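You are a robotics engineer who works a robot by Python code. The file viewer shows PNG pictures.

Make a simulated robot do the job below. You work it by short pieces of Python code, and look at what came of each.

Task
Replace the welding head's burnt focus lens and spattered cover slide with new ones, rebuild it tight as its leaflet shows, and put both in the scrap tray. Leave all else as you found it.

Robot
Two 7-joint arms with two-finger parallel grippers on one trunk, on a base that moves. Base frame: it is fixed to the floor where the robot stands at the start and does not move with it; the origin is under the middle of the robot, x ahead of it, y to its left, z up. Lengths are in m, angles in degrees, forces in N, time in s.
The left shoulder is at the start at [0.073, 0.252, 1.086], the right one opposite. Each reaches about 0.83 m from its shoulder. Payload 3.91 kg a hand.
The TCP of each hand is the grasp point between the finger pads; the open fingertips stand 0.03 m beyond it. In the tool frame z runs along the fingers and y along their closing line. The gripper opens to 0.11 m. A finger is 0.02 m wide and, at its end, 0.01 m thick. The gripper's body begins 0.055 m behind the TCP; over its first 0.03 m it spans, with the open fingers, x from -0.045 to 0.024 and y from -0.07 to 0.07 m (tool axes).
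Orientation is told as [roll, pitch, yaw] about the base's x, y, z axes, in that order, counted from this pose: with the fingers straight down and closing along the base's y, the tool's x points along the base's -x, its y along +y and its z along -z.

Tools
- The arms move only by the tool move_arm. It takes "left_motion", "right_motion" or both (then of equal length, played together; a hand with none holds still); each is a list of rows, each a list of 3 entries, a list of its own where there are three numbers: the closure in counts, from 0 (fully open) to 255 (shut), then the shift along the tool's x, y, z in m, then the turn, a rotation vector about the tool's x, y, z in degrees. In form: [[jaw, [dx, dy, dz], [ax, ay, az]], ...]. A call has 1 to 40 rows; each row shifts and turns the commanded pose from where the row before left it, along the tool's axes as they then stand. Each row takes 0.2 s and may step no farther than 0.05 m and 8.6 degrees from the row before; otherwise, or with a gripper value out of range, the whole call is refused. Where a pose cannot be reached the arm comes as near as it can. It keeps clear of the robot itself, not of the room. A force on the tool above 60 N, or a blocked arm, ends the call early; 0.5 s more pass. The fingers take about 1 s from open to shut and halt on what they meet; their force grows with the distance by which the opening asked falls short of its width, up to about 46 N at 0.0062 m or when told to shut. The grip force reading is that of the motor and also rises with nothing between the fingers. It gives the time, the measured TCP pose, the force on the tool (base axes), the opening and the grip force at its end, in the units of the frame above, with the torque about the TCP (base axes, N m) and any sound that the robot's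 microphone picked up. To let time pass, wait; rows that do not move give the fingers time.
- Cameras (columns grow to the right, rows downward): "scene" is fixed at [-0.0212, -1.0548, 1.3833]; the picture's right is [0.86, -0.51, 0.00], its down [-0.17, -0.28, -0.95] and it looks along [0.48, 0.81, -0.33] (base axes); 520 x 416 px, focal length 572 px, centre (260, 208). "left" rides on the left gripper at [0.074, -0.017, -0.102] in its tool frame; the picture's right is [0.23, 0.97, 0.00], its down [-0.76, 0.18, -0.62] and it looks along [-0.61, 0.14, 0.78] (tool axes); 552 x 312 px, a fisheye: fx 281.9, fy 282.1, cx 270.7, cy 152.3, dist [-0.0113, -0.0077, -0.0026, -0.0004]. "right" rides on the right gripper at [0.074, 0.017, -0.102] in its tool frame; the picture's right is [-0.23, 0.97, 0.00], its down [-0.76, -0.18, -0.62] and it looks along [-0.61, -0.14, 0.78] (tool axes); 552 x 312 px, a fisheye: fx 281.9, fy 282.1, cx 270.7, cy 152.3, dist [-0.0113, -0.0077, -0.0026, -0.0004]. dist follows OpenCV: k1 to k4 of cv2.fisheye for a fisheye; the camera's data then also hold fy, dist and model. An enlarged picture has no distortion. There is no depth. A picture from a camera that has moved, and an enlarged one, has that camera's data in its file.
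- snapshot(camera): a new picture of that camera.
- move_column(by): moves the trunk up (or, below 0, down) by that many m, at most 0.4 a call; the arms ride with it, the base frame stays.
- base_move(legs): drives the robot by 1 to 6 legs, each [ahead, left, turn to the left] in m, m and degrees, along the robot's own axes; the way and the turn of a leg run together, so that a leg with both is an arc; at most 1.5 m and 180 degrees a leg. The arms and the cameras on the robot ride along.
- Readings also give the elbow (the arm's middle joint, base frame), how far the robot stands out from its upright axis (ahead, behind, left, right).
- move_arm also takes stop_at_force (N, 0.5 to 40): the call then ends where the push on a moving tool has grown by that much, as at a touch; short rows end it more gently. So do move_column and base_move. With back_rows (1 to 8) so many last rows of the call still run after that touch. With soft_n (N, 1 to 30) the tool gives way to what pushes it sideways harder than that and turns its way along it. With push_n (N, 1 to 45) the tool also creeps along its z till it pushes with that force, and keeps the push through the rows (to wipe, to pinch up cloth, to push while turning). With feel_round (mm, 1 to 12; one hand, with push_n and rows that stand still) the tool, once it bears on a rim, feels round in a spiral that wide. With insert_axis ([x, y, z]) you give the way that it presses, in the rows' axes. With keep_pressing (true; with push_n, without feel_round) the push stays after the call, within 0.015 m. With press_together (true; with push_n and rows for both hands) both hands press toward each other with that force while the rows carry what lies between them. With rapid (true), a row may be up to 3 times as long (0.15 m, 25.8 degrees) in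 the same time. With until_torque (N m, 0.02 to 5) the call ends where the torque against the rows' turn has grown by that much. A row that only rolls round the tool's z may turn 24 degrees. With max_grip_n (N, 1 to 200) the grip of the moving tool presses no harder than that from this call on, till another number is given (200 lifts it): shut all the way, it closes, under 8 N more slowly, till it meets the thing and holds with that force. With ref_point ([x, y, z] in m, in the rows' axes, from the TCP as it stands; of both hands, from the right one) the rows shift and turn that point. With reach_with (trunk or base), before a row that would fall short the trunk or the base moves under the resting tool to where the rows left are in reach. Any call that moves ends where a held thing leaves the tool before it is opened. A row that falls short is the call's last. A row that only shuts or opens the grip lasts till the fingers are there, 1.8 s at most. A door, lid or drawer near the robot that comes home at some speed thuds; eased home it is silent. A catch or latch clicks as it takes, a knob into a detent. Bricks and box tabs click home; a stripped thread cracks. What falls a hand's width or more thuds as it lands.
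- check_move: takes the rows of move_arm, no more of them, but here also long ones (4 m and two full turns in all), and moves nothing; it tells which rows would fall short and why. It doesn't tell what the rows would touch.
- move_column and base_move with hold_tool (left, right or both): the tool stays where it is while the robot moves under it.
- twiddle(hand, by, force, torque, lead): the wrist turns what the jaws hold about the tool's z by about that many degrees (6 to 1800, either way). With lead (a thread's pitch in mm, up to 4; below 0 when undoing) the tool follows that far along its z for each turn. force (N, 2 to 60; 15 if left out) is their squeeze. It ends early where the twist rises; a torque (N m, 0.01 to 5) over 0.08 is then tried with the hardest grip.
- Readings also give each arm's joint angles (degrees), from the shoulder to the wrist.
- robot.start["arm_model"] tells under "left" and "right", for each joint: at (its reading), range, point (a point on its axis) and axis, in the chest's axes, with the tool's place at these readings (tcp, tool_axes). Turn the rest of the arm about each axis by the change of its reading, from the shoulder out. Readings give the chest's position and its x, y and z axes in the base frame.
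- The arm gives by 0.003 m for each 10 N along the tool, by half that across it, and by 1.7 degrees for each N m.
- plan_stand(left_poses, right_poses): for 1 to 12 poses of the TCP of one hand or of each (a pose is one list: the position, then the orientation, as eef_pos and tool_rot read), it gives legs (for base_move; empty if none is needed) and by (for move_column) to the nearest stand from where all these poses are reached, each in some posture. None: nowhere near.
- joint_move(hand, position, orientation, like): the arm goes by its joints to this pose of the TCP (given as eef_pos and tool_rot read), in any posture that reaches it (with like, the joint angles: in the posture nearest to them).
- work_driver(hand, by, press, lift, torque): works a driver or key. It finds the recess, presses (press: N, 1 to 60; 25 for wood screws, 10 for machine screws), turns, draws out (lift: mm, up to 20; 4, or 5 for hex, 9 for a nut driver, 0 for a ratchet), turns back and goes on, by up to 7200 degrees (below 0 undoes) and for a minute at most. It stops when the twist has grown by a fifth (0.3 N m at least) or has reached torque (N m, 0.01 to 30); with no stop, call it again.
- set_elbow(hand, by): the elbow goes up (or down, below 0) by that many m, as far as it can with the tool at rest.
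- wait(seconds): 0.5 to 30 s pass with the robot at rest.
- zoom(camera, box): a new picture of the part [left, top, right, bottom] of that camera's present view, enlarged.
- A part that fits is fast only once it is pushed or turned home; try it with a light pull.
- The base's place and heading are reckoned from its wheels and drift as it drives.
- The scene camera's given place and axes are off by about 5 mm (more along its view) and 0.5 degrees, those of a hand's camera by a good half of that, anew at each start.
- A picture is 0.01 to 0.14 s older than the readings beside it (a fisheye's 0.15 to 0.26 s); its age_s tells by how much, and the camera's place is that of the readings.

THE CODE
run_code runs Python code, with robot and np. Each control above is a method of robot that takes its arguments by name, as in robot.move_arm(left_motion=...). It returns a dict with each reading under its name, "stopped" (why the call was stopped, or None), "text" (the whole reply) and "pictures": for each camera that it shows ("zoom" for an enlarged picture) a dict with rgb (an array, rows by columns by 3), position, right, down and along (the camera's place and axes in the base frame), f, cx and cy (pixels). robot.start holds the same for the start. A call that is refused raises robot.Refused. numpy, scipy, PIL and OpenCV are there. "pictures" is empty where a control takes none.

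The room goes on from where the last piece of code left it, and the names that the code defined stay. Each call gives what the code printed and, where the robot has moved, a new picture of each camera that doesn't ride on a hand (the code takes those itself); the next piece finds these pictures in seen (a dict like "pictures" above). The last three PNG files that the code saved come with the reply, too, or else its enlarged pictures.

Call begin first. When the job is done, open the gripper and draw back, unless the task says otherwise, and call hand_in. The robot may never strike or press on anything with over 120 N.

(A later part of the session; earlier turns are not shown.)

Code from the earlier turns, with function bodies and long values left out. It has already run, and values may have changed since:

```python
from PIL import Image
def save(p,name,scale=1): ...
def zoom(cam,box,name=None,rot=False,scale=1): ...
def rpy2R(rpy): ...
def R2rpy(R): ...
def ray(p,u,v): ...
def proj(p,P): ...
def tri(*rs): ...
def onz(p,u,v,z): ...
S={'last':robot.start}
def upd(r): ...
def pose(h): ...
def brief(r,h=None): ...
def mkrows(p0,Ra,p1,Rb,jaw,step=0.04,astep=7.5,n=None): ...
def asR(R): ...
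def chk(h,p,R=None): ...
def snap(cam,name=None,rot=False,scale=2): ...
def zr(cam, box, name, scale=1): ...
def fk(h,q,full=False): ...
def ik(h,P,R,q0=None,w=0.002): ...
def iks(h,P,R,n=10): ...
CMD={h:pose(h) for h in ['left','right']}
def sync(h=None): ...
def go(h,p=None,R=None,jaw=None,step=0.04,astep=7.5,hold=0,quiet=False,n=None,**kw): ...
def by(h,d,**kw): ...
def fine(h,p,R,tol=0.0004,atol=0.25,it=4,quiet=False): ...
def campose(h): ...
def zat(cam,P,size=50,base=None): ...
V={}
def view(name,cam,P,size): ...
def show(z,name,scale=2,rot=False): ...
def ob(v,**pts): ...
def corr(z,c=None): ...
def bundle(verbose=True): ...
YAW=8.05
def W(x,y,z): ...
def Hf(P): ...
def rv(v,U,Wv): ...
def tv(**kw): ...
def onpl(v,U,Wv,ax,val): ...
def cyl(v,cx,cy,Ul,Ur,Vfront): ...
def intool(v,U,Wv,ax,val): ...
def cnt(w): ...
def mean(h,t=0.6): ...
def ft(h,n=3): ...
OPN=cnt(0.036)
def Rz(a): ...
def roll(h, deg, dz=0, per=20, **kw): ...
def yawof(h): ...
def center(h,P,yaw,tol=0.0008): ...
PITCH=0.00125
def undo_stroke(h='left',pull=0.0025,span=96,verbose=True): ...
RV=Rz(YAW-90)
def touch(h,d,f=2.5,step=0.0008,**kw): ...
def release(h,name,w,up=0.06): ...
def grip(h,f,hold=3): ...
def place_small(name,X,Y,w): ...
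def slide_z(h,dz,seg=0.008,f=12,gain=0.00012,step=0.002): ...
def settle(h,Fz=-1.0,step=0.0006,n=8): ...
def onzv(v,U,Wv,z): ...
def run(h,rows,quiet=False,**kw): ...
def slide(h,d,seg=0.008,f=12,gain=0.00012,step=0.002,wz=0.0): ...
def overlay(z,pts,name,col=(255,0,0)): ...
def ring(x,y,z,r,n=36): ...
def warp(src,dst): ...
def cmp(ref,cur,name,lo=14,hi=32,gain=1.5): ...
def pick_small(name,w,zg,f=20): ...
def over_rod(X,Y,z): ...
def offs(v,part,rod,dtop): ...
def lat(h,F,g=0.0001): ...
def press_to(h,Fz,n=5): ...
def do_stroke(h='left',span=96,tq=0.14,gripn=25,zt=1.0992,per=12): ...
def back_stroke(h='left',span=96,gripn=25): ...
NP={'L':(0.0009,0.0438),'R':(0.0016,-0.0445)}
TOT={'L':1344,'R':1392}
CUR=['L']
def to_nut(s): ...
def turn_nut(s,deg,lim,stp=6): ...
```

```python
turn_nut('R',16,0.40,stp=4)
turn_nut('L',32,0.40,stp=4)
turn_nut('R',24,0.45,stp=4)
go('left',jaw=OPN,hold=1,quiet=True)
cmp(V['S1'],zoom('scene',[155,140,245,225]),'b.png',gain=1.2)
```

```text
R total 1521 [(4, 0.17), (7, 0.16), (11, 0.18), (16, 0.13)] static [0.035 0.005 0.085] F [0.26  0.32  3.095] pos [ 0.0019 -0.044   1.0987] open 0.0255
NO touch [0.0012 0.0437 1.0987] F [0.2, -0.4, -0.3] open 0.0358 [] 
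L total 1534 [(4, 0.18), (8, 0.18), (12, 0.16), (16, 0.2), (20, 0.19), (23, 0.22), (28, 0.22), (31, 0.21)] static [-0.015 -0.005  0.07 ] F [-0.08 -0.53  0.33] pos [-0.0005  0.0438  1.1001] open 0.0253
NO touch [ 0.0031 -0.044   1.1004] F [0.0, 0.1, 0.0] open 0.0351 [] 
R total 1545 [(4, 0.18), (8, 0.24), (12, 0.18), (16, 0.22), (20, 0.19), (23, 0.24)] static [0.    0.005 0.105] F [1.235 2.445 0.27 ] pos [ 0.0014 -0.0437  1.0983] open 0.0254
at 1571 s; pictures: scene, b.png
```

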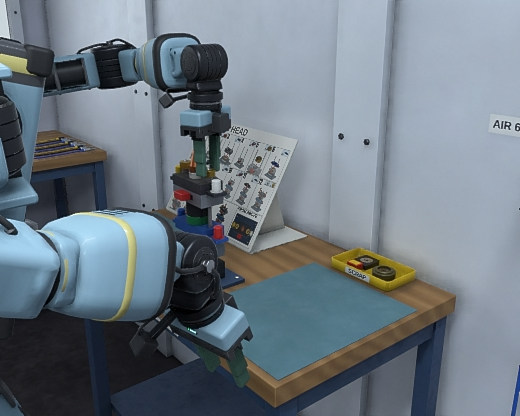

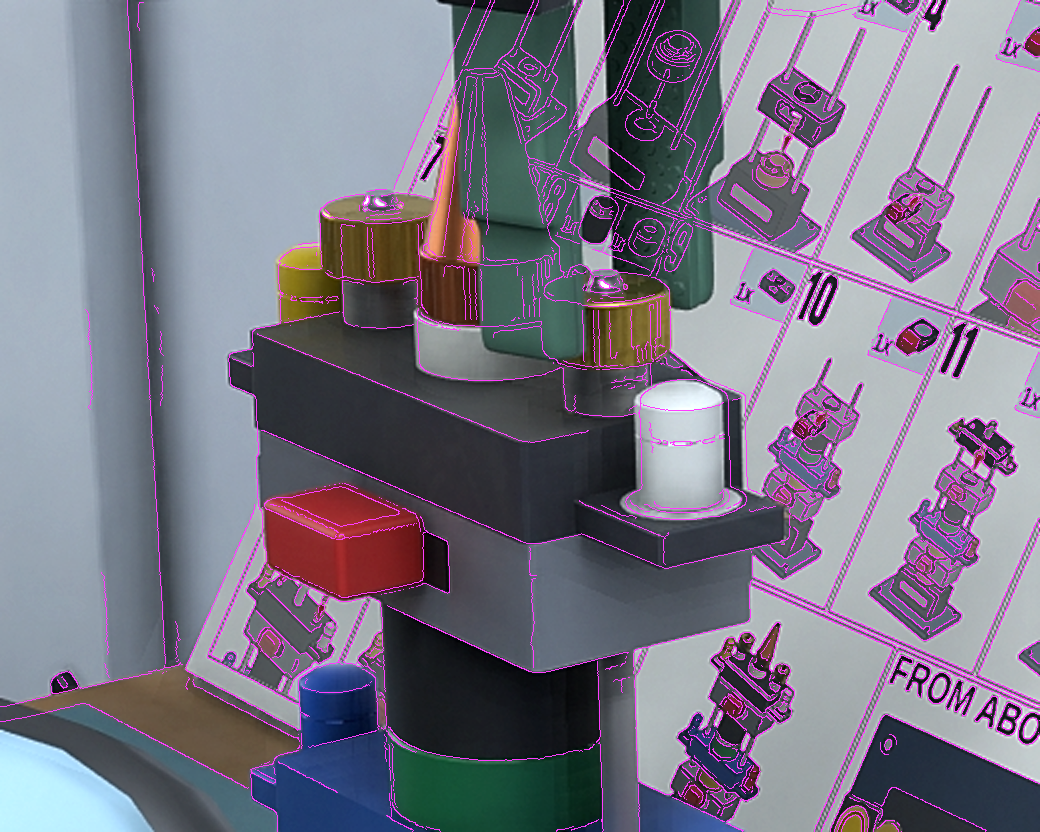

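```python
turn_nut('R',20,0.42,stp=4)
turn_nut('L',48,0.42,stp=4)
turn_nut('R',36,0.42,stp=4)
go('left',jaw=OPN,hold=1,quiet=True)
cmp(V['S1'],zoom('scene',[155,140,245,225]),'b.png',gain=1.2)
```

```text
R total 1565 [(3, 0.2), (8, 0.13), (12, 0.23), (16, 0.2), (20, 0.21)] static [ 0.015 -0.065  0.11 ] F [-2.915  1.74  -0.09 ] pos [ 0.0031 -0.0453  1.0976] open 0.0256
NO touch [0.0021 0.0442 1.097 ] F [0.4, -0.3, -0.5] open 0.0356 [] 
L total 1581 [(4, 0.26), (8, 0.24), (12, 0.24), (16, 0.25), (20, 0.23), (24, 0.27), (28, 0.27), (32, 0.26), (36, 0.25), (40, 0.22), (44, 0.28), (47, 0.58)] static [-0.025  0.055  0.56 ] F [-0.76 -0.04 -0.13] pos [-0.0003  0.0424  1.0989] open 0.0253
NO touch [ 0.0044 -0.045   1.0991] F [0.1, -0.8, -1.0] open 0.0354 [] 
R total 1601 [(4, 0.27), (8, 0.08), (12, 0.18), (16, 0.04), (20, 0.23), (24, 0.25), (28, 0.27), (32, 0.29), (36, 0.26)] static [-0.01   0.025  0.12 ] F [3.455 0.19  0.035] pos [ 0.0021 -0.0441  1.0985] open 0.0253
at 1624 s; pictures: scene, b.png
```

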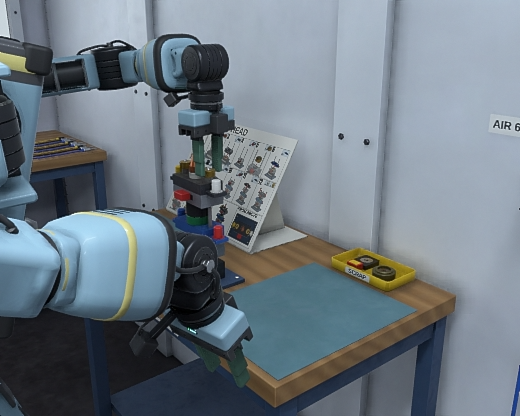

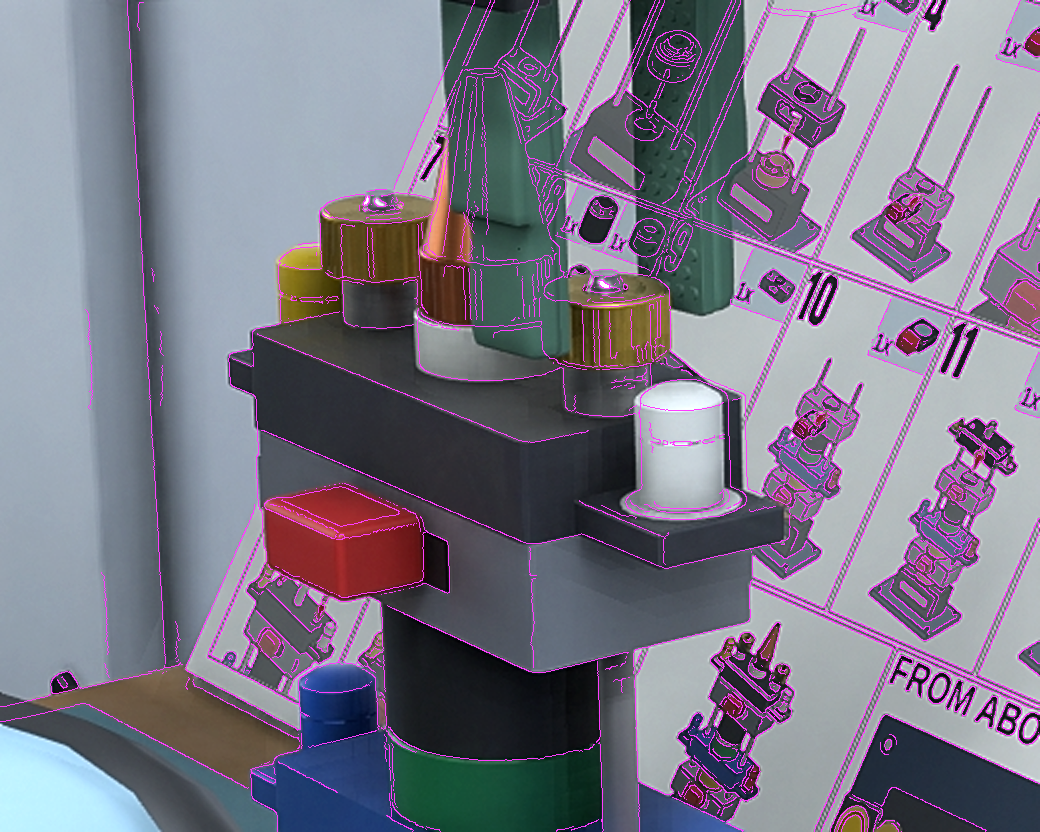

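```python
print(TOT, CUR)
print(pose('left'))
turn_nut('R',48,0.5,stp=3)
print(TOT)
```

```text
{'L': np.float64(1581.1000000000001), 'R': np.float64(1601.2000000000003)} ['R']
(array([ 0.4525, -0.0263,  1.1001]), array([[-0.3123,  0.95  ,  0.0005],
       [ 0.95  ,  0.3123, -0.0017],
       [-0.0017,  0.    , -1.    ]]))
R total 1619 [(3, 0.14), (6, 0.17), (9, 0.22), (12, 0.33), (14, 0.38), (17, 0.52)] static [-0.045  0.005  0.51 ] F [-1.705 -2.445  0.09 ] pos [ 0.0013 -0.0444  1.0968] open 0.0252
{'L': np.float64(1581.1000000000001), 'R': np.float64(1618.5000000000002)}
at 1634 s; pictures: scene
```

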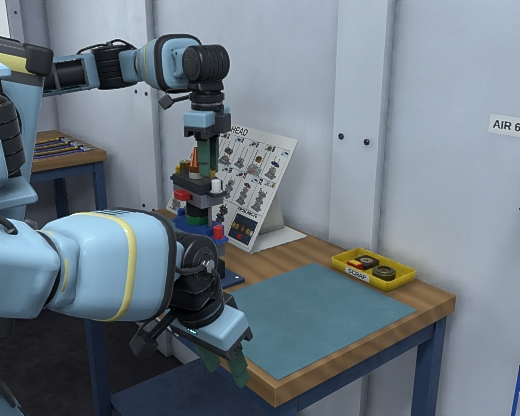

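```python
turn_nut('L',24,0.62,stp=2)
turn_nut('R',24,0.62,stp=2)
print(TOT)
```

```text
NO touch [0.0004 0.0438 1.0999] F [0.0, -0.2, -0.8] open 0.0354 [] 
L total 1604 [(1, 0.21), (4, 0.19), (6, 0.07), (8, -0.04), (10, 0.15), (11, 0.27), (13, 0.32), (15, 0.46), (17, 0.52), (19, 0.46), (21, 0.44), (23, 0.39)] static [-0.035 -0.015  0.34 ] F [ 2.19 -0.84  0.06] pos [0.001  0.0433 1.0983] open 0.0254
NO touch [-0.0015 -0.0434  1.099 ] F [-0.2, 0.5, 0.1] open 0.0358 [] 
R total 1642 [(1, 0.27), (3, 0.19), (5, 0.13), (8, 0.03), (10, 0.09), (11, 0.2), (13, 0.33), (15, 0.47), (17, 0.49), (19, 0.5), (21, 0.48), (23, 0.41)] static [0.035 0.    0.405] F [-0.87  -0.19  -0.155] pos [ 0.003  -0.0467  1.0967] open 0.0257
{'L': np.float64(1604.4), 'R': np.float64(1641.6000000000001)}
at 1679 s; pictures: scene
```

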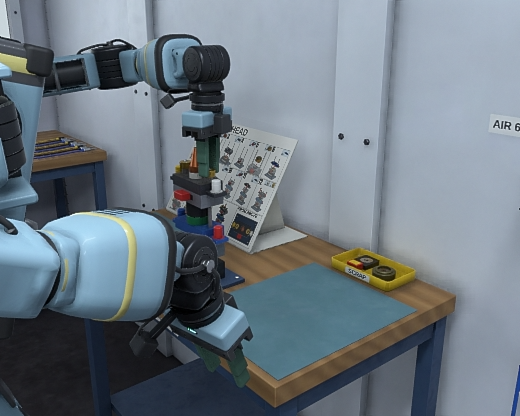

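```python
go('left',jaw=OPN,hold=2,quiet=True)
s0=snap('left','a.png')
z=zat('left',W(*NP['R'],1.085),90)
show(z,'b.png')
z2=zoom('scene',[165,150,235,220],'c.png')
print(NP,PITCH)
```

```text
{'L': (0.0009, 0.0438), 'R': (0.0016, -0.0445)} 0.00125
at 1681 s; pictures: scene, a.png, b.png, c.png
```

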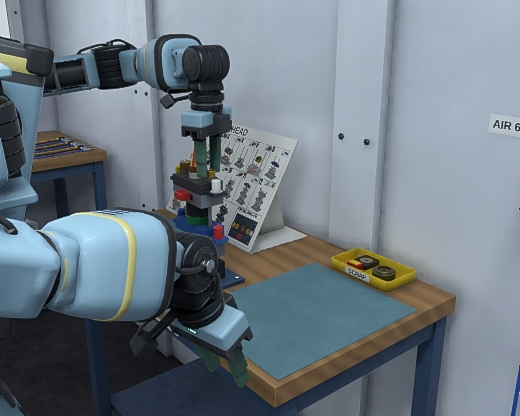

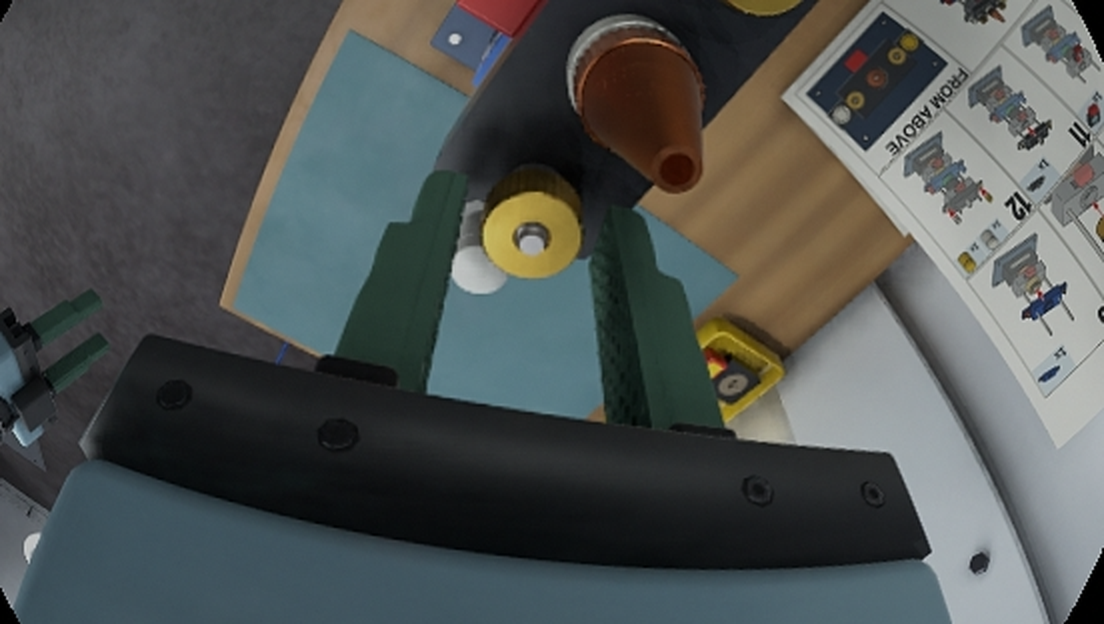

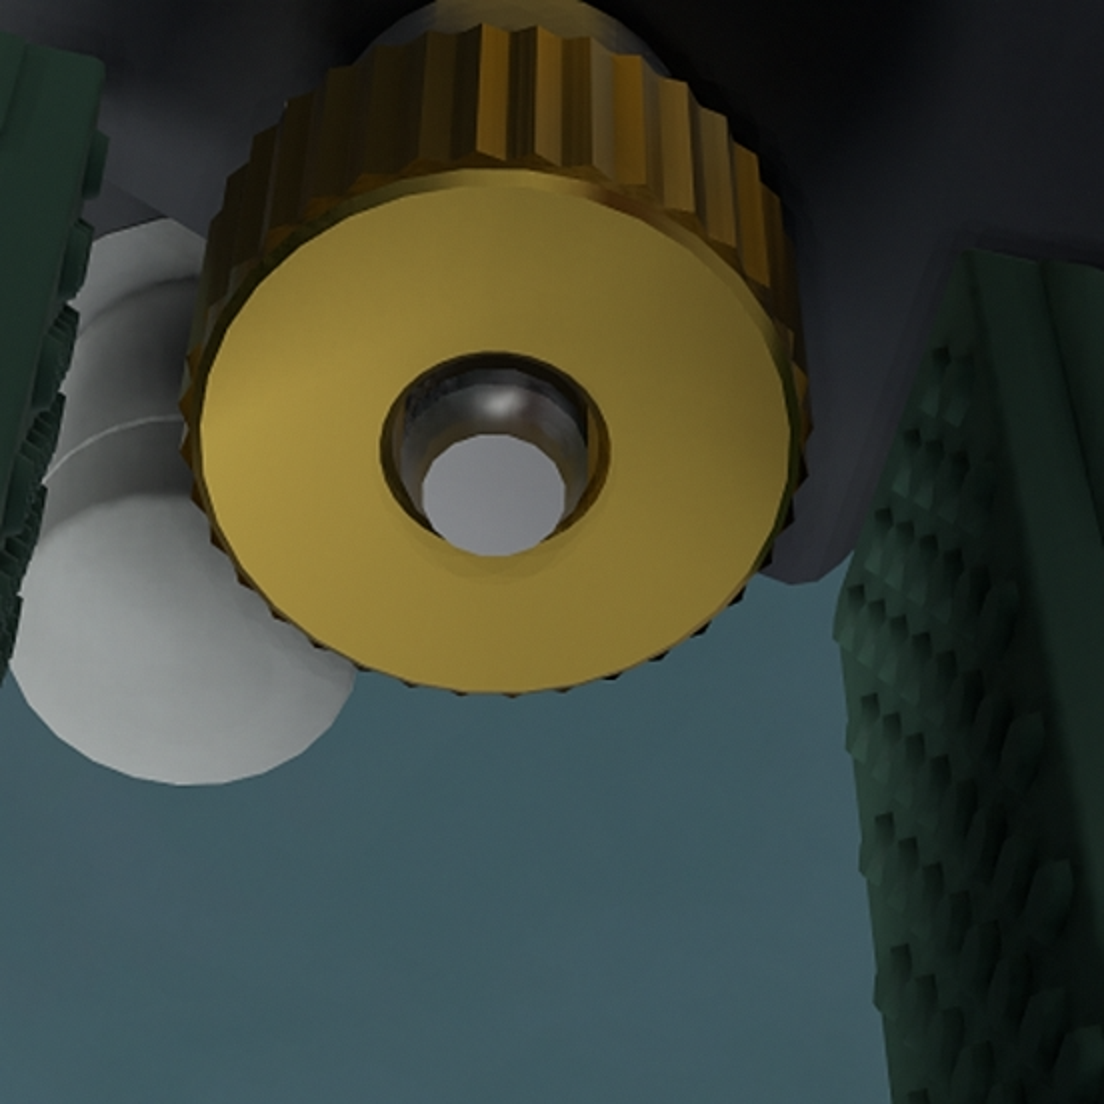

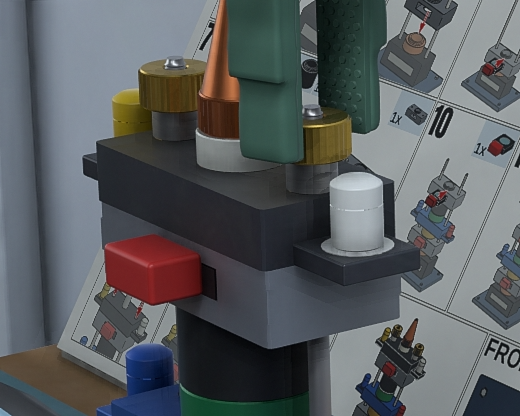

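```python
def watch(s,deg,stp=2,lim=0.7):
    h='left';to_nut(s)
    go(h,jaw=255,hold=2,max_grip_n=200,quiet=True);lat(h,mean(h,0.5));lat(h,mean(h,0.5))
    y0=yawof(h);out=[]
    base=snap('left');u,v=proj(base,W(*NP[s],1.078))
    box=[u-35,v-38,u+35,v+32]
    for i in range(int(round(deg/stp))+1):
        if i: r=roll(h,-stp,dz=-PITCH*stp/360,per=stp/2,until_torque=0.5)
        F,T=ft(h,0.5)
        z=zoom('left',box)
        out.append((y0-yawof(h),T[2],S['last'][h+'_opening'],z))
        print(round(out[-1][0],1),T[2],out[-1][2],F)
        if T[2]>lim: break
    return out
WR=watch('R',30,stp=2)
ims=[o[3]['rgb'] for o in WR];print(ims[0].shape)
H_=ims[0].shape[0]
Image.fromarray(ims[0]).resize((800,800)).save('a.png')
strips=[im[int(H_*0.12):int(H_*0.22)] for im in ims]
Image.fromarray(np.clip(np.vstack(strips)*1.6,0,255).astype(np.uint8)).resize((900,1200)).save('b.png')
```

```text
Traceback (most recent call last):
  File "code108", line 15, in <module>
    WR=watch('R',30,stp=2)
  File "code108", line 9, in watch
    F,T=ft(h,0.5)
        ~~^^^^^^^
  File "code24", line 8, in ft
    for i in range(n):
             ~~~~~^^^
TypeError: 'float' object cannot be interpreted as an integer
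at 1685 s; pictures: scene
```

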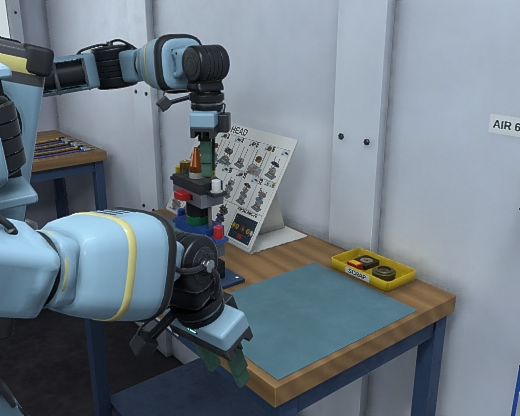

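```python
def watch(s,deg,stp=2,lim=0.7):
    h='left';to_nut(s)
    go(h,jaw=255,hold=2,max_grip_n=200,quiet=True);lat(h,mean(h,0.5));lat(h,mean(h,0.5))
    y0=yawof(h);out=[]
    base=snap('left');u,v=proj(base,W(*NP[s],1.078))
    box=[u-35,v-38,u+35,v+32]
    for i in range(int(round(deg/stp))+1):
        if i: r=roll(h,-stp,dz=-PITCH*stp/360,per=stp/2,until_torque=0.5)
        F,T=ft(h,1)
        z=zoom('left',box)
        out.append((y0-yawof(h),T[2],S['last'][h+'_opening'],z))
        print(round(out[-1][0],1),T[2],out[-1][2],F)
        if T[2]>lim: break
    return out
WR=watch('R',30,stp=2)
ims=[o[3]['rgb'] for o in WR];print(ims[0].shape)
H_=ims[0].shape[0]
Image.fromarray(ims[0]).resize((800,800)).save('a.png')
strips=[im[int(H_*0.12):int(H_*0.22)] for im in ims]
Image.fromarray(np.clip(np.vstack(strips)*1.6,0,255).astype(np.uint8)).resize((900,1200)).save('b.png')
```

```text
0.0 0.0 0.0258 [-0.05 -0.11 -0.67]
1.4 0.21 0.0258 [-1.31 -2.67 -0.32]
3.5 0.18 0.0257 [-0.21 -0.22  0.  ]
6.0 0.1 0.0256 [-0.4  -0.61 -0.26]
8.1 0.04 0.0252 [-1.26 -1.93  0.19]
9.7 0.1 0.0251 [-1.33 -2.67 -0.31]
11.7 0.19 0.0252 [ 0.23 -3.38 -0.04]
13.2 0.31 0.0252 [-1.58 -2.34 -0.04]
15.2 0.48 0.0253 [-1.13 -1.12 -0.09]
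17.2 0.54 0.0254 [-1.11 -0.05 -0.15]
19.1 0.49 0.0254 [-0.72 -0.11 -0.35]
21.4 0.44 0.0256 [ 1.8  -0.81  0.56]
23.3 0.41 0.0257 [ 1.84 -1.4  -2.55]
25.5 0.36 0.0259 [-0.19 -0.32 -0.32]
27.4 0.33 0.0259 [ 1.87 -1.96 -0.16]
29.8 0.27 0.0259 [-0.47 -0.31 -0.32]
(552, 552, 3)
at 1707 s; pictures: scene, a.png, b.png
```

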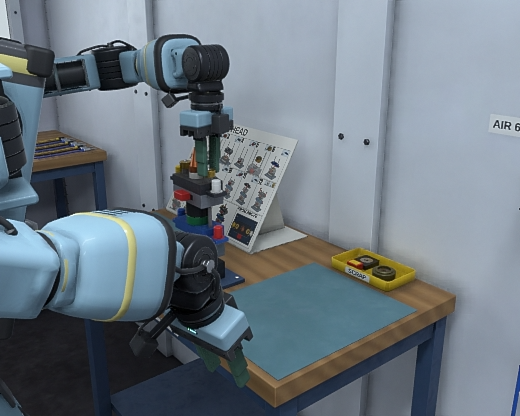

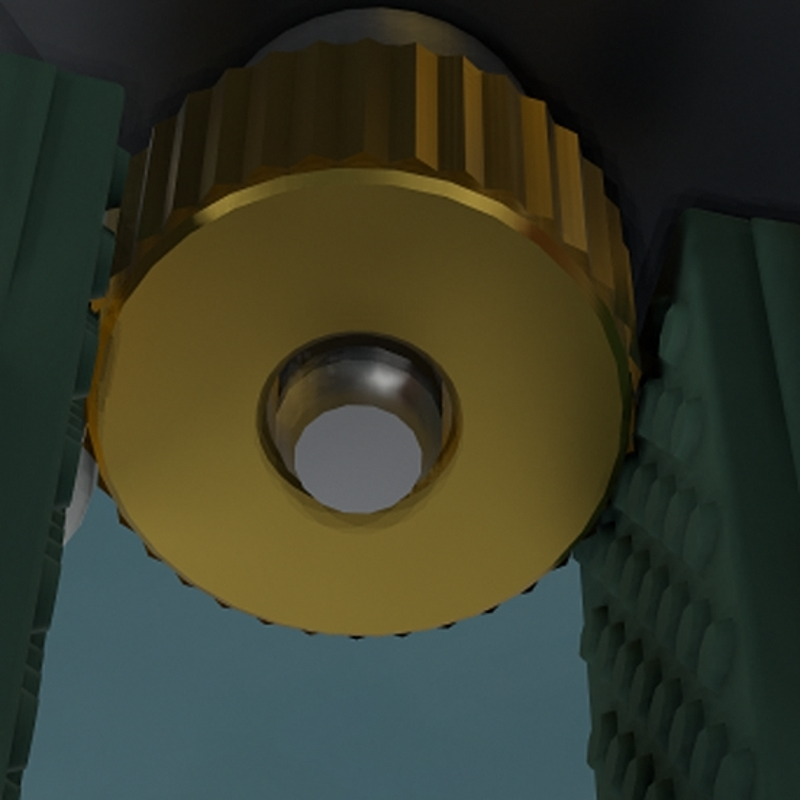

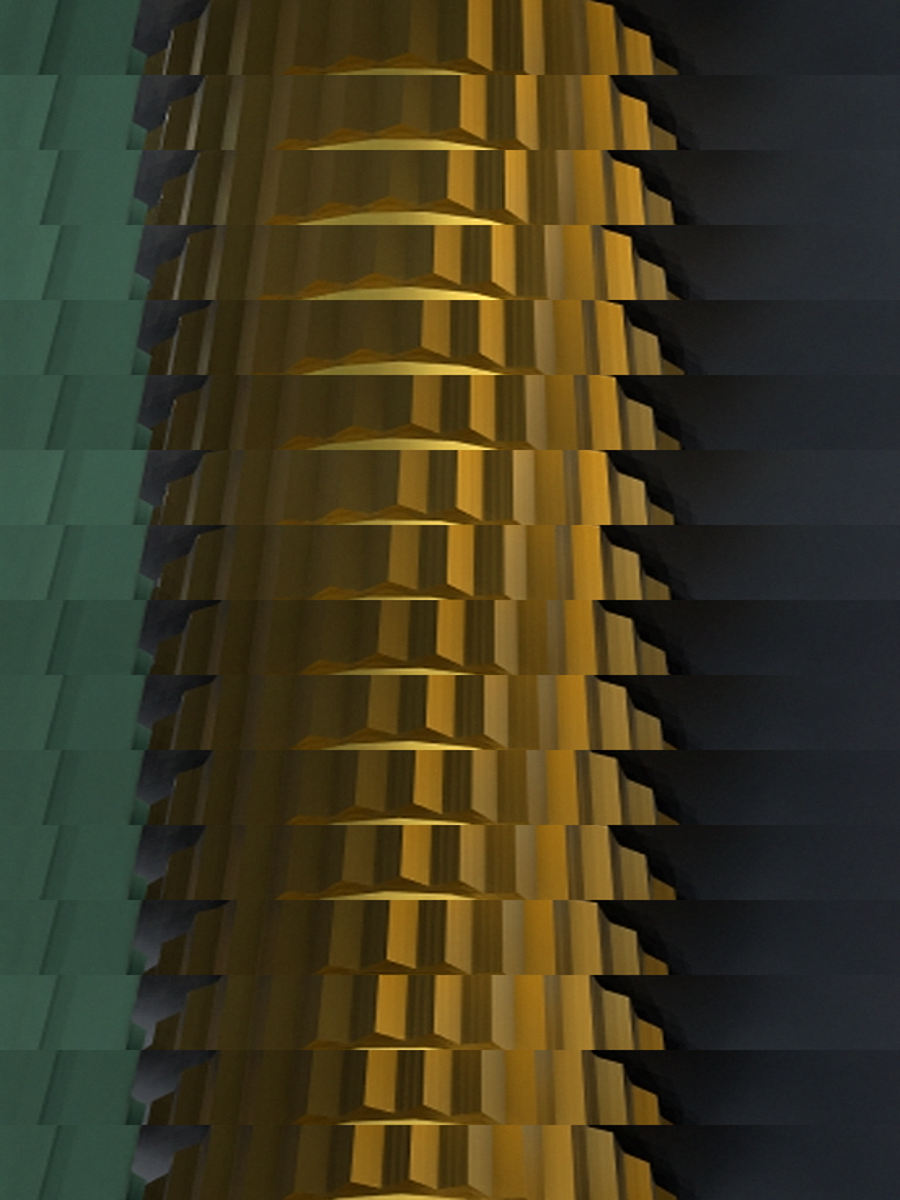

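```python
h='left'
go(h,jaw=OPN,hold=2,quiet=True)
roll(h,(YAW-90)-R2rpy(CMD[h][1])[2],per=12)
by(h,[0,0,0.02],step=0.01,quiet=True);by(h,[0,0,0.055],quiet=True)
print(Hf(pose(h)[0]),mean(h))
sync(h)
print(chk(h,W(0.0,0.27,1.17),RV))
zA=zat('left',W(0,0,1.07),200);show(zA,'a.png')
cur=zoom('scene',[155,140,245,225],'c.png',scale=2)
cmp(V['S1'],cur,'b.png')
```

```text
[ 0.0026 -0.044   1.1722] [-0.37  0.31  0.37]
every row is in reach
{'stopped': None, 'text': 'every row is in reach', 'every row is in reach': '', 'pictures': {}}
at 1712 s; pictures: scene, a.png, c.png, b.png
```

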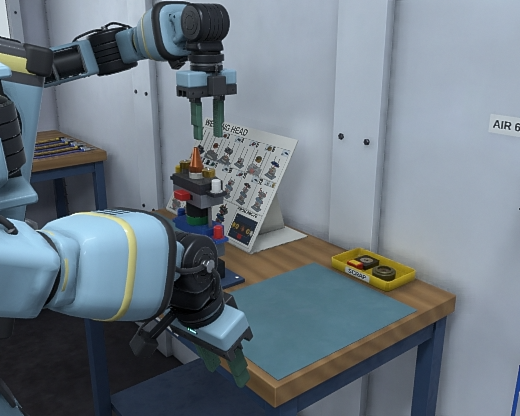

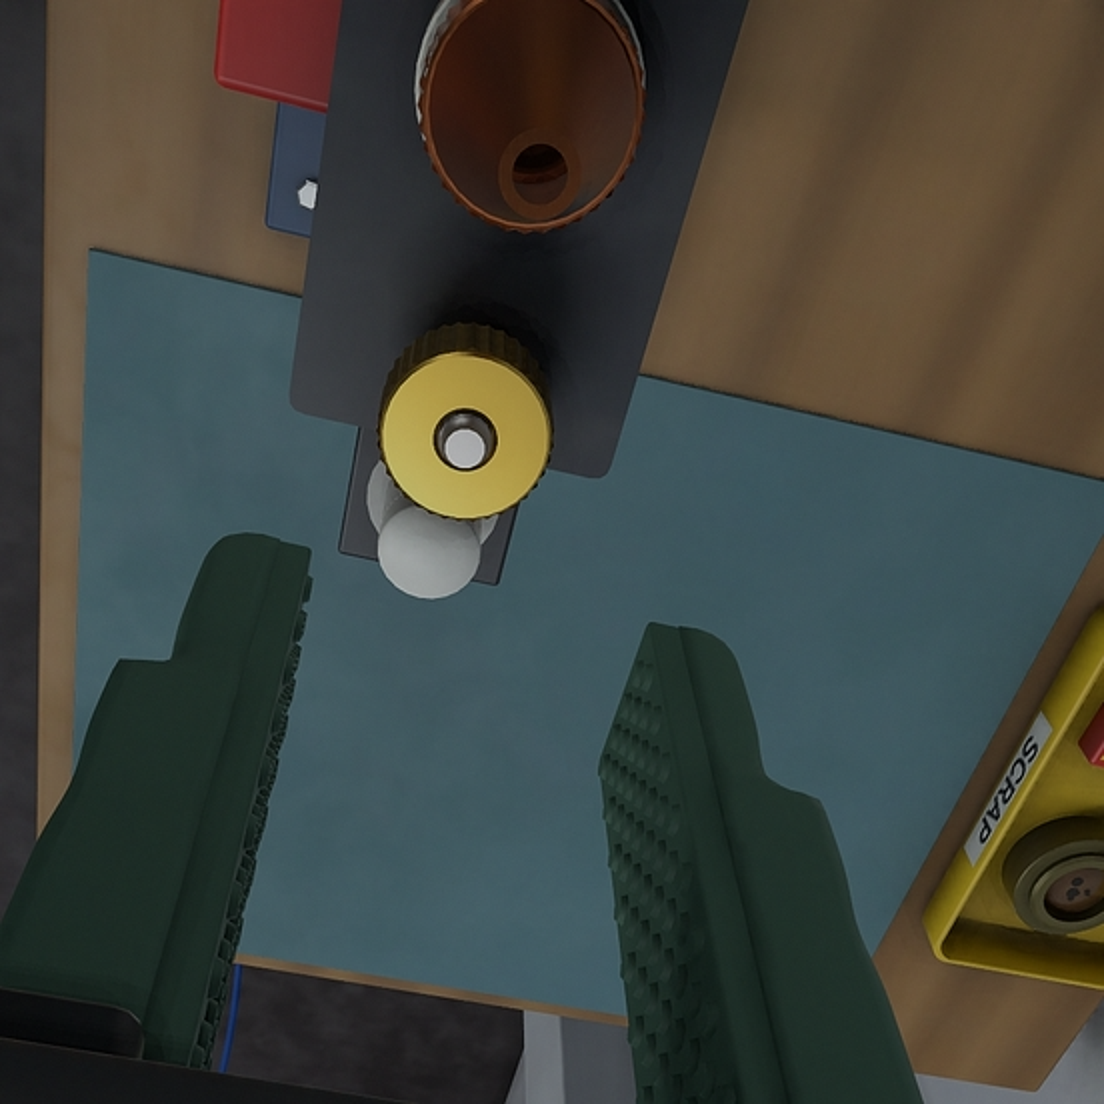

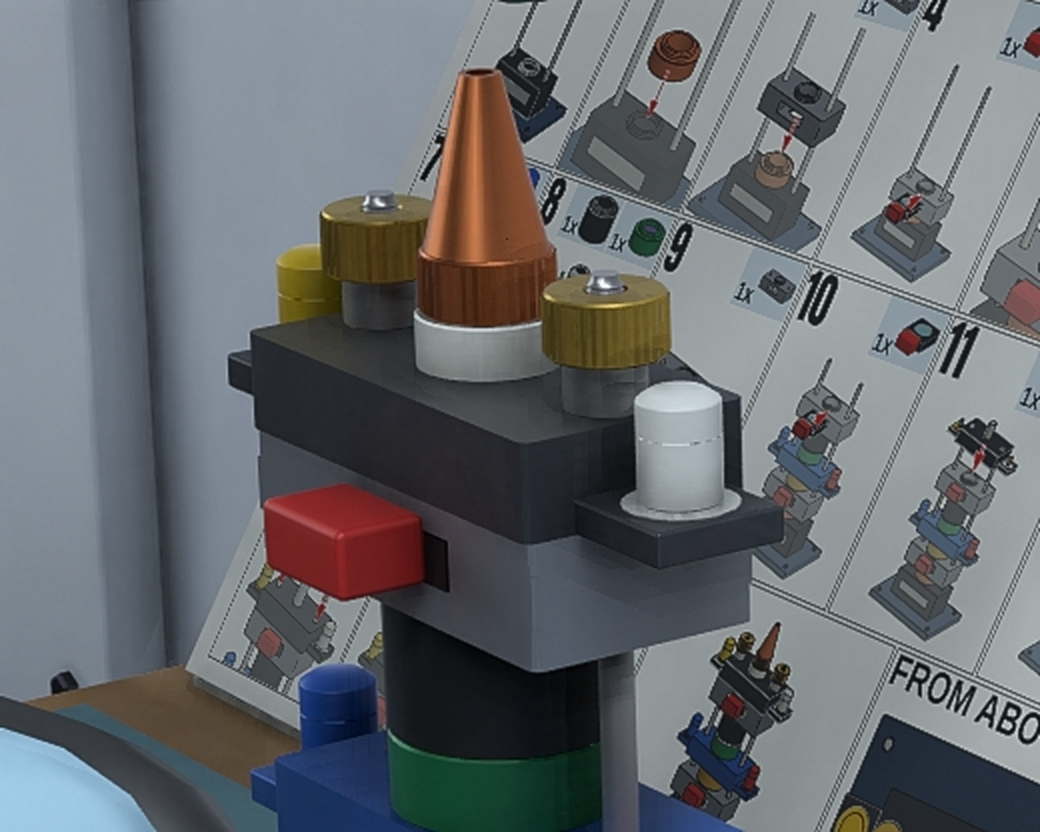

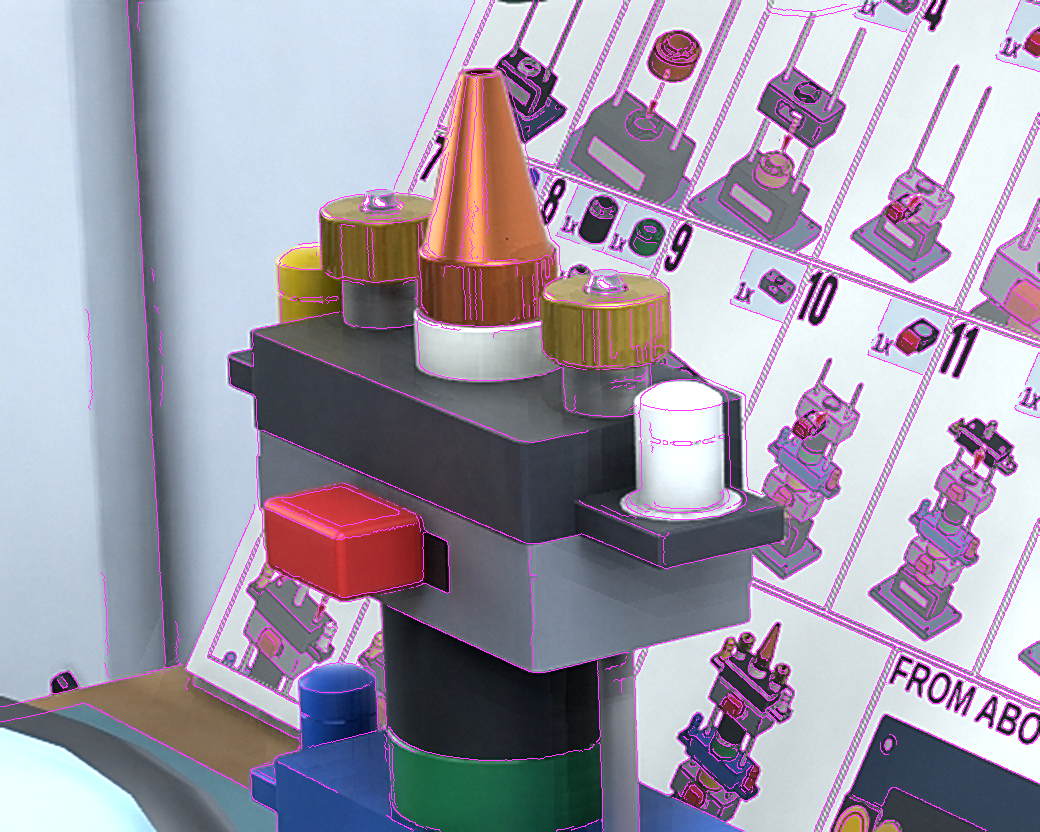

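```python
h='left'
go(h,W(0.0,-0.044,1.19),RV,quiet=True)
go(h,W(-0.03,0.27,1.19),RV)
go(h,jaw=0,hold=3,quiet=True)
sync('right');print(pose('right')[0],R2rpy(pose('right')[1]))
go('right',jaw=0,hold=3)
snap('left','a.png',rot=True)
snap('right','b.png')
zoom('scene',[325,235,425,305],'c.png',scale=2);
```

```text
left pos [0.3769 0.2805 1.1926] rot [-0.2, 0.1, -81.8] F [-0.5, -0.3, -0.2] T [-0.01, -0.01, 0.0] open 0.0359 grip 0.0 J [118.2, 59.5, -77.9, 118.1, 108.2, -107.6, -19.6]
  >> left joints allow a turn about the tool's z of: [150.0, -190.0]
[ 0.2765 -0.4404  0.9234] [  0.1 -22.   19.7]
right pos [ 0.2764 -0.4404  0.9234] rot [0.1, -22.0, 19.7] F [-0.1, -0.1, 0.9] T [-0.01, 0.01, 0.01] open 0.1098 grip 0.1 J [108.6, 109.5, -121.6, 133.7, 65.2, -49.7, 10.3]
  >> right joints allow a turn about the tool's z of: [180.0, -190.0]
at 1718 s; pictures: scene, a.png, b.png, c.png
```

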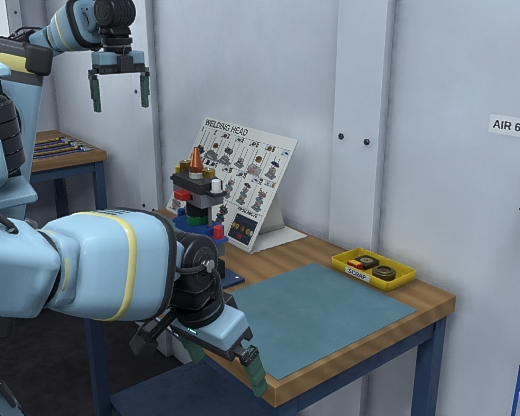

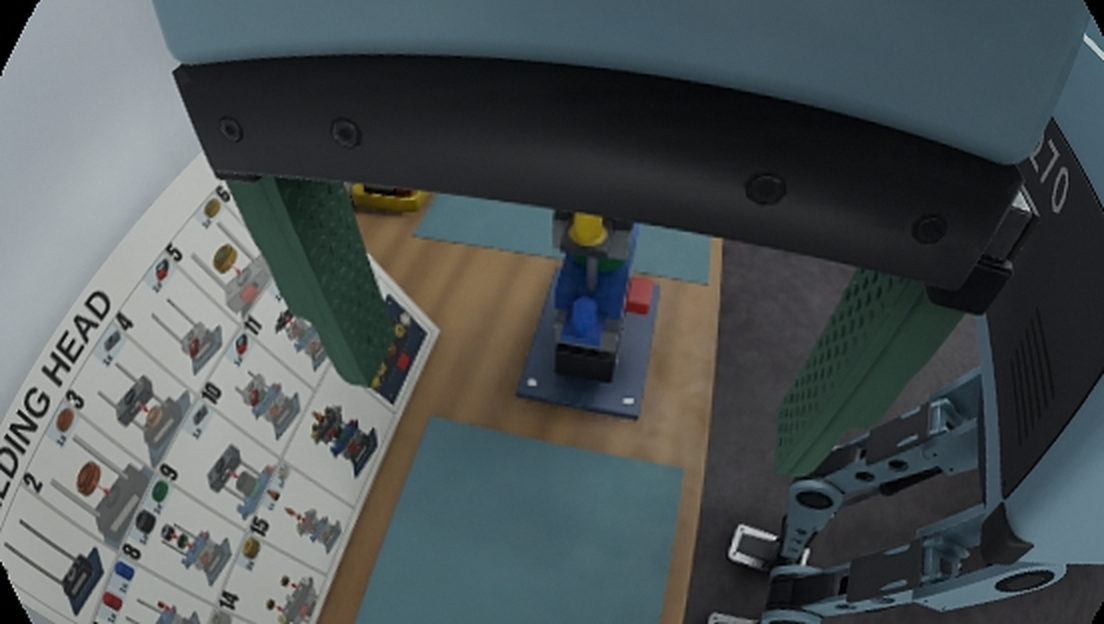

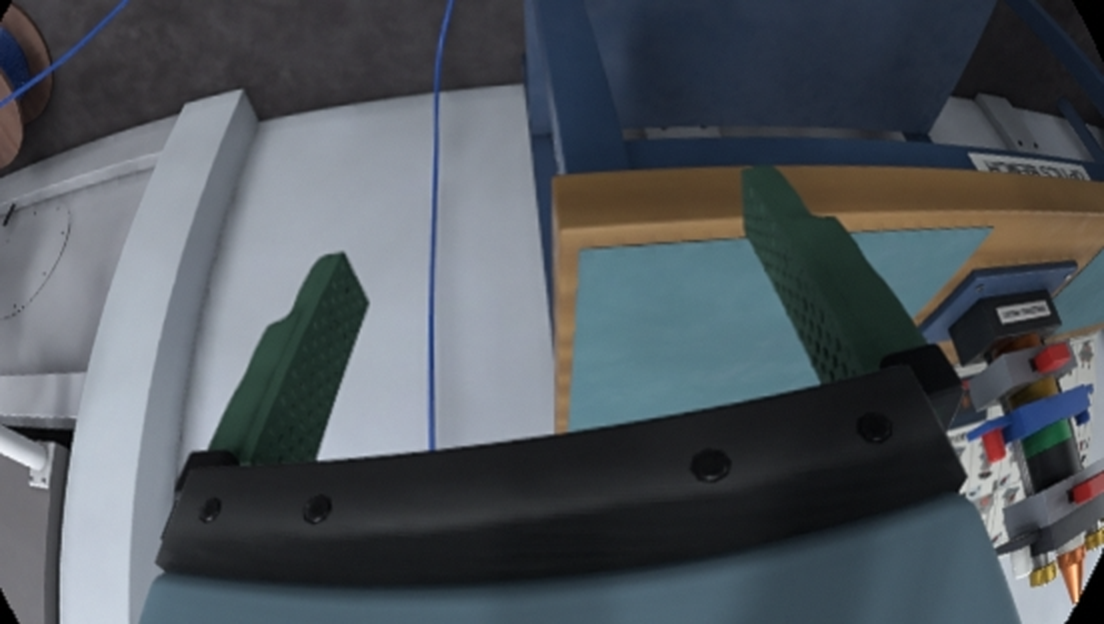

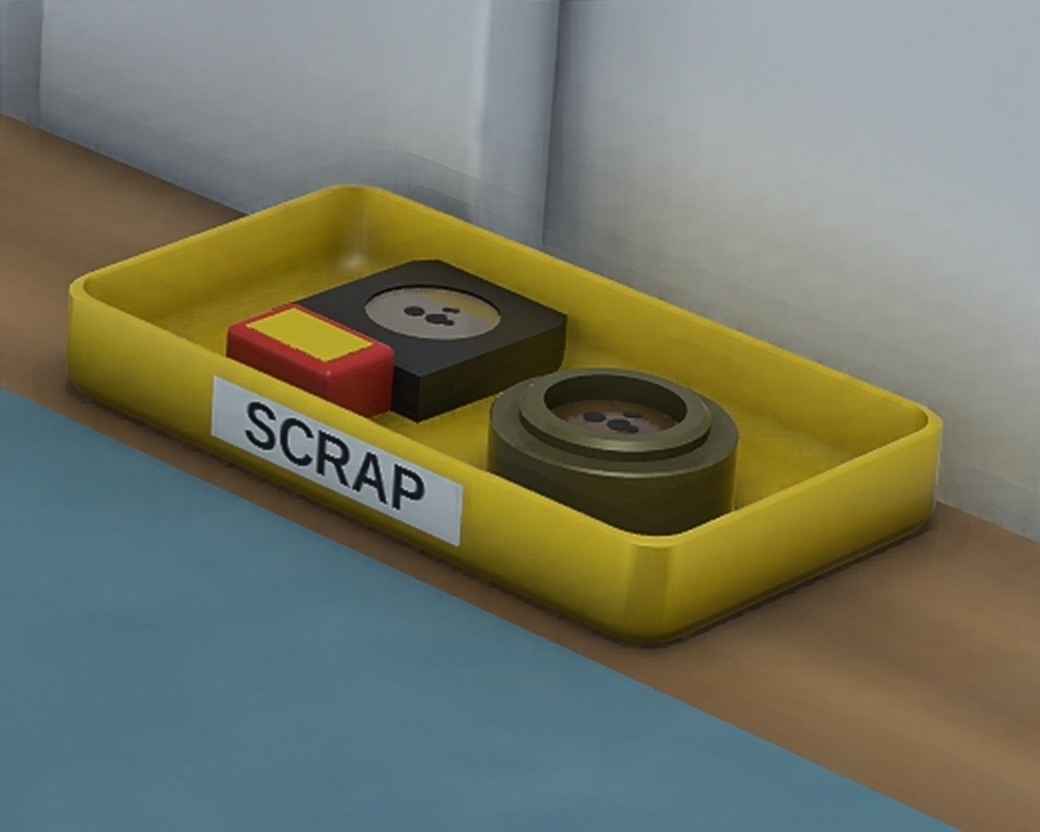

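```python
zoom('right',[412,125,552,310],'a.png',rot=True,scale=2)
zoom('scene',[165,110,315,260],'b.png',scale=2)
zoom('left',[380,40,552,230],'c.png',rot=True,scale=2);
```

```text
at 1718 s; pictures: a.png, b.png, c.png
```

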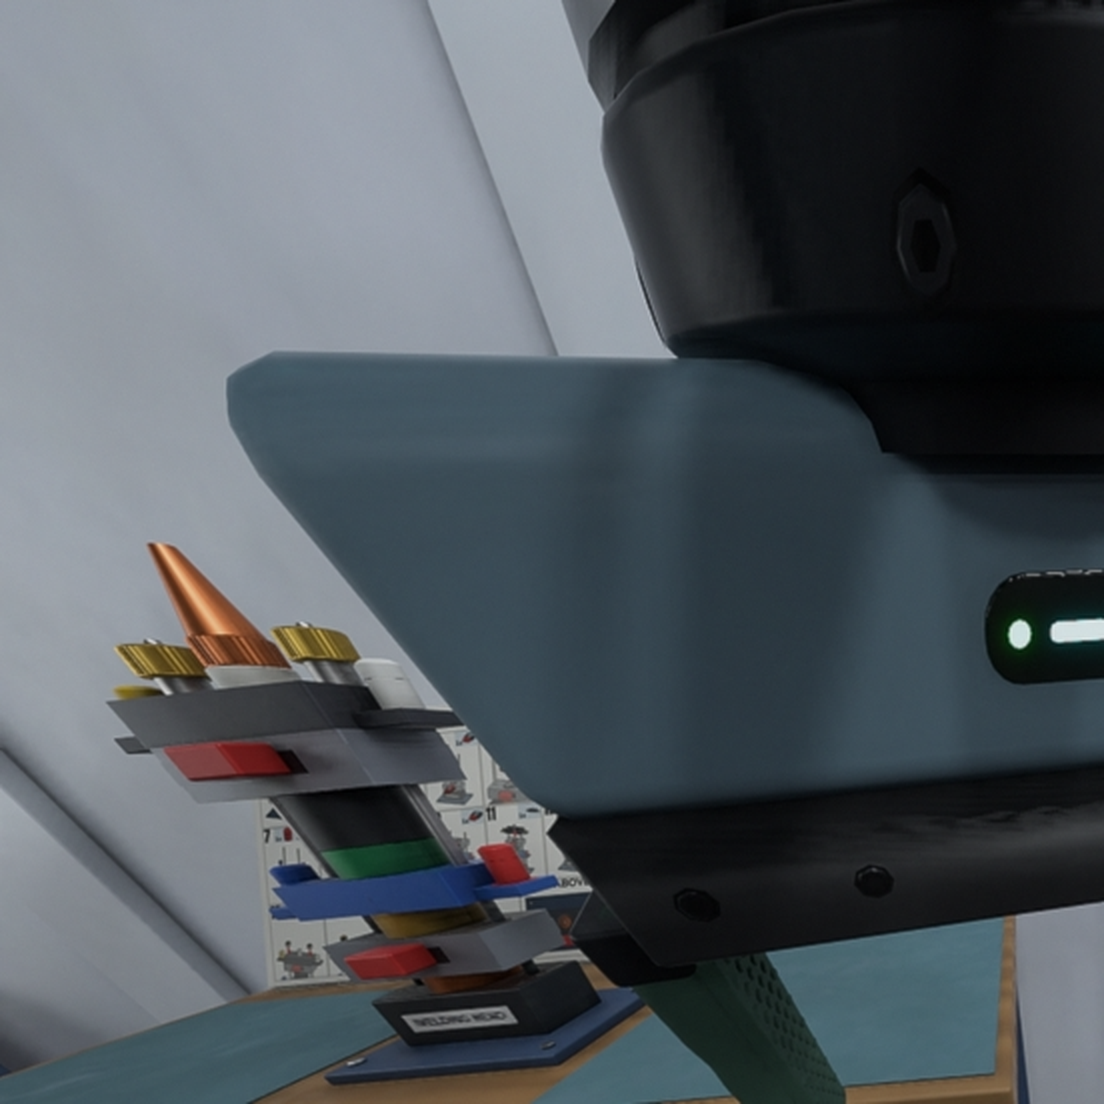

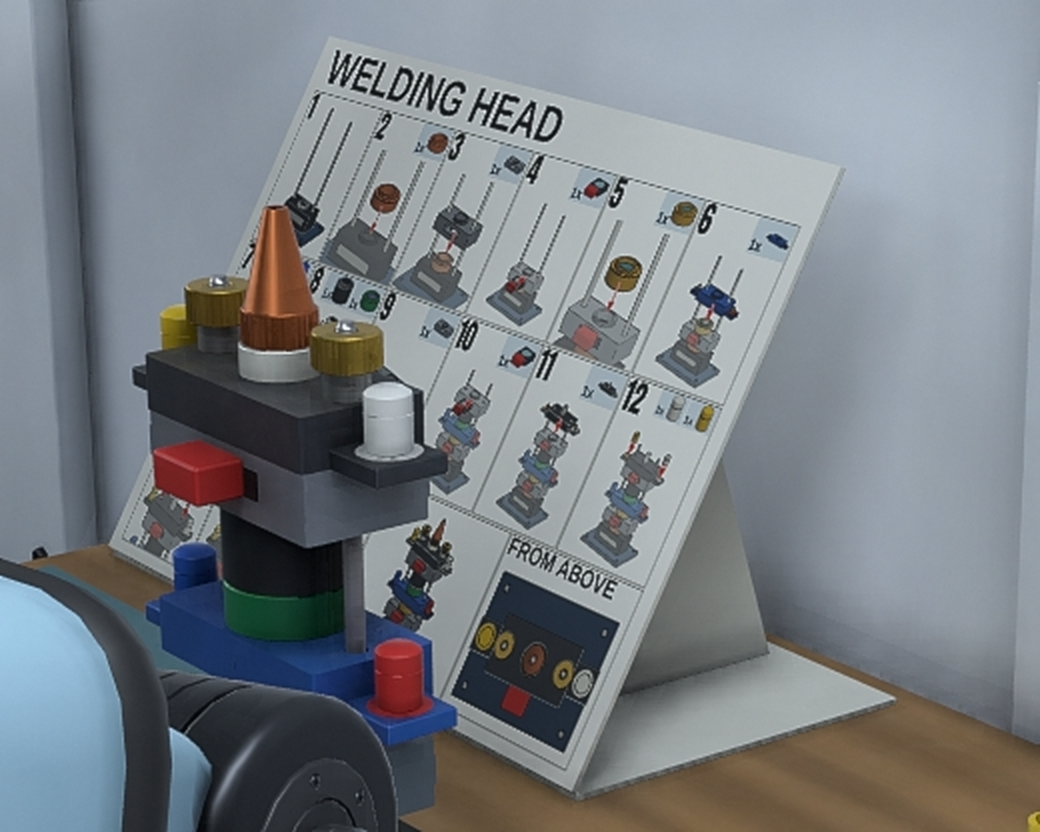

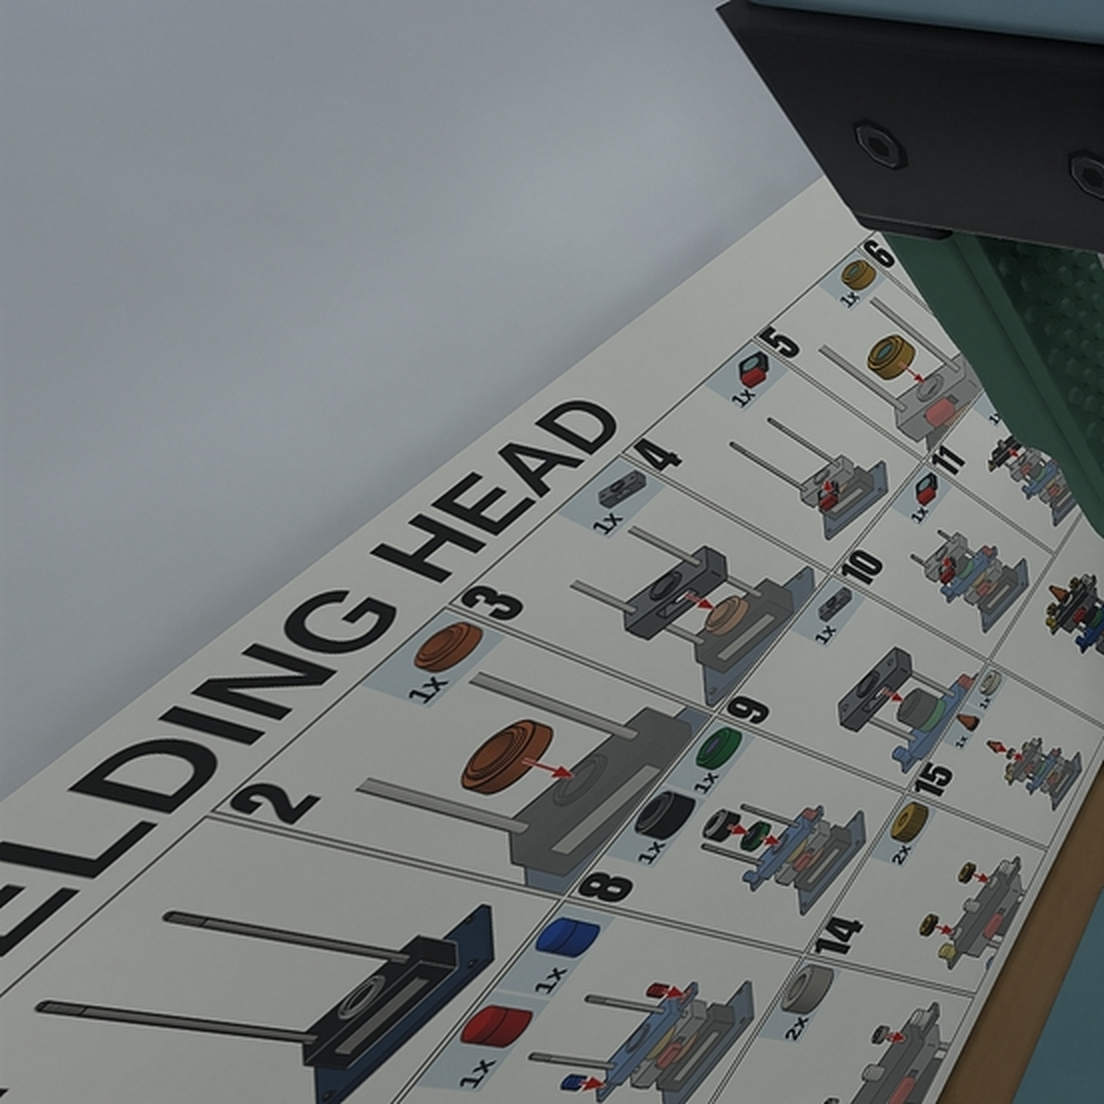

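Request:
hand_in()

```text
Handed in.
```

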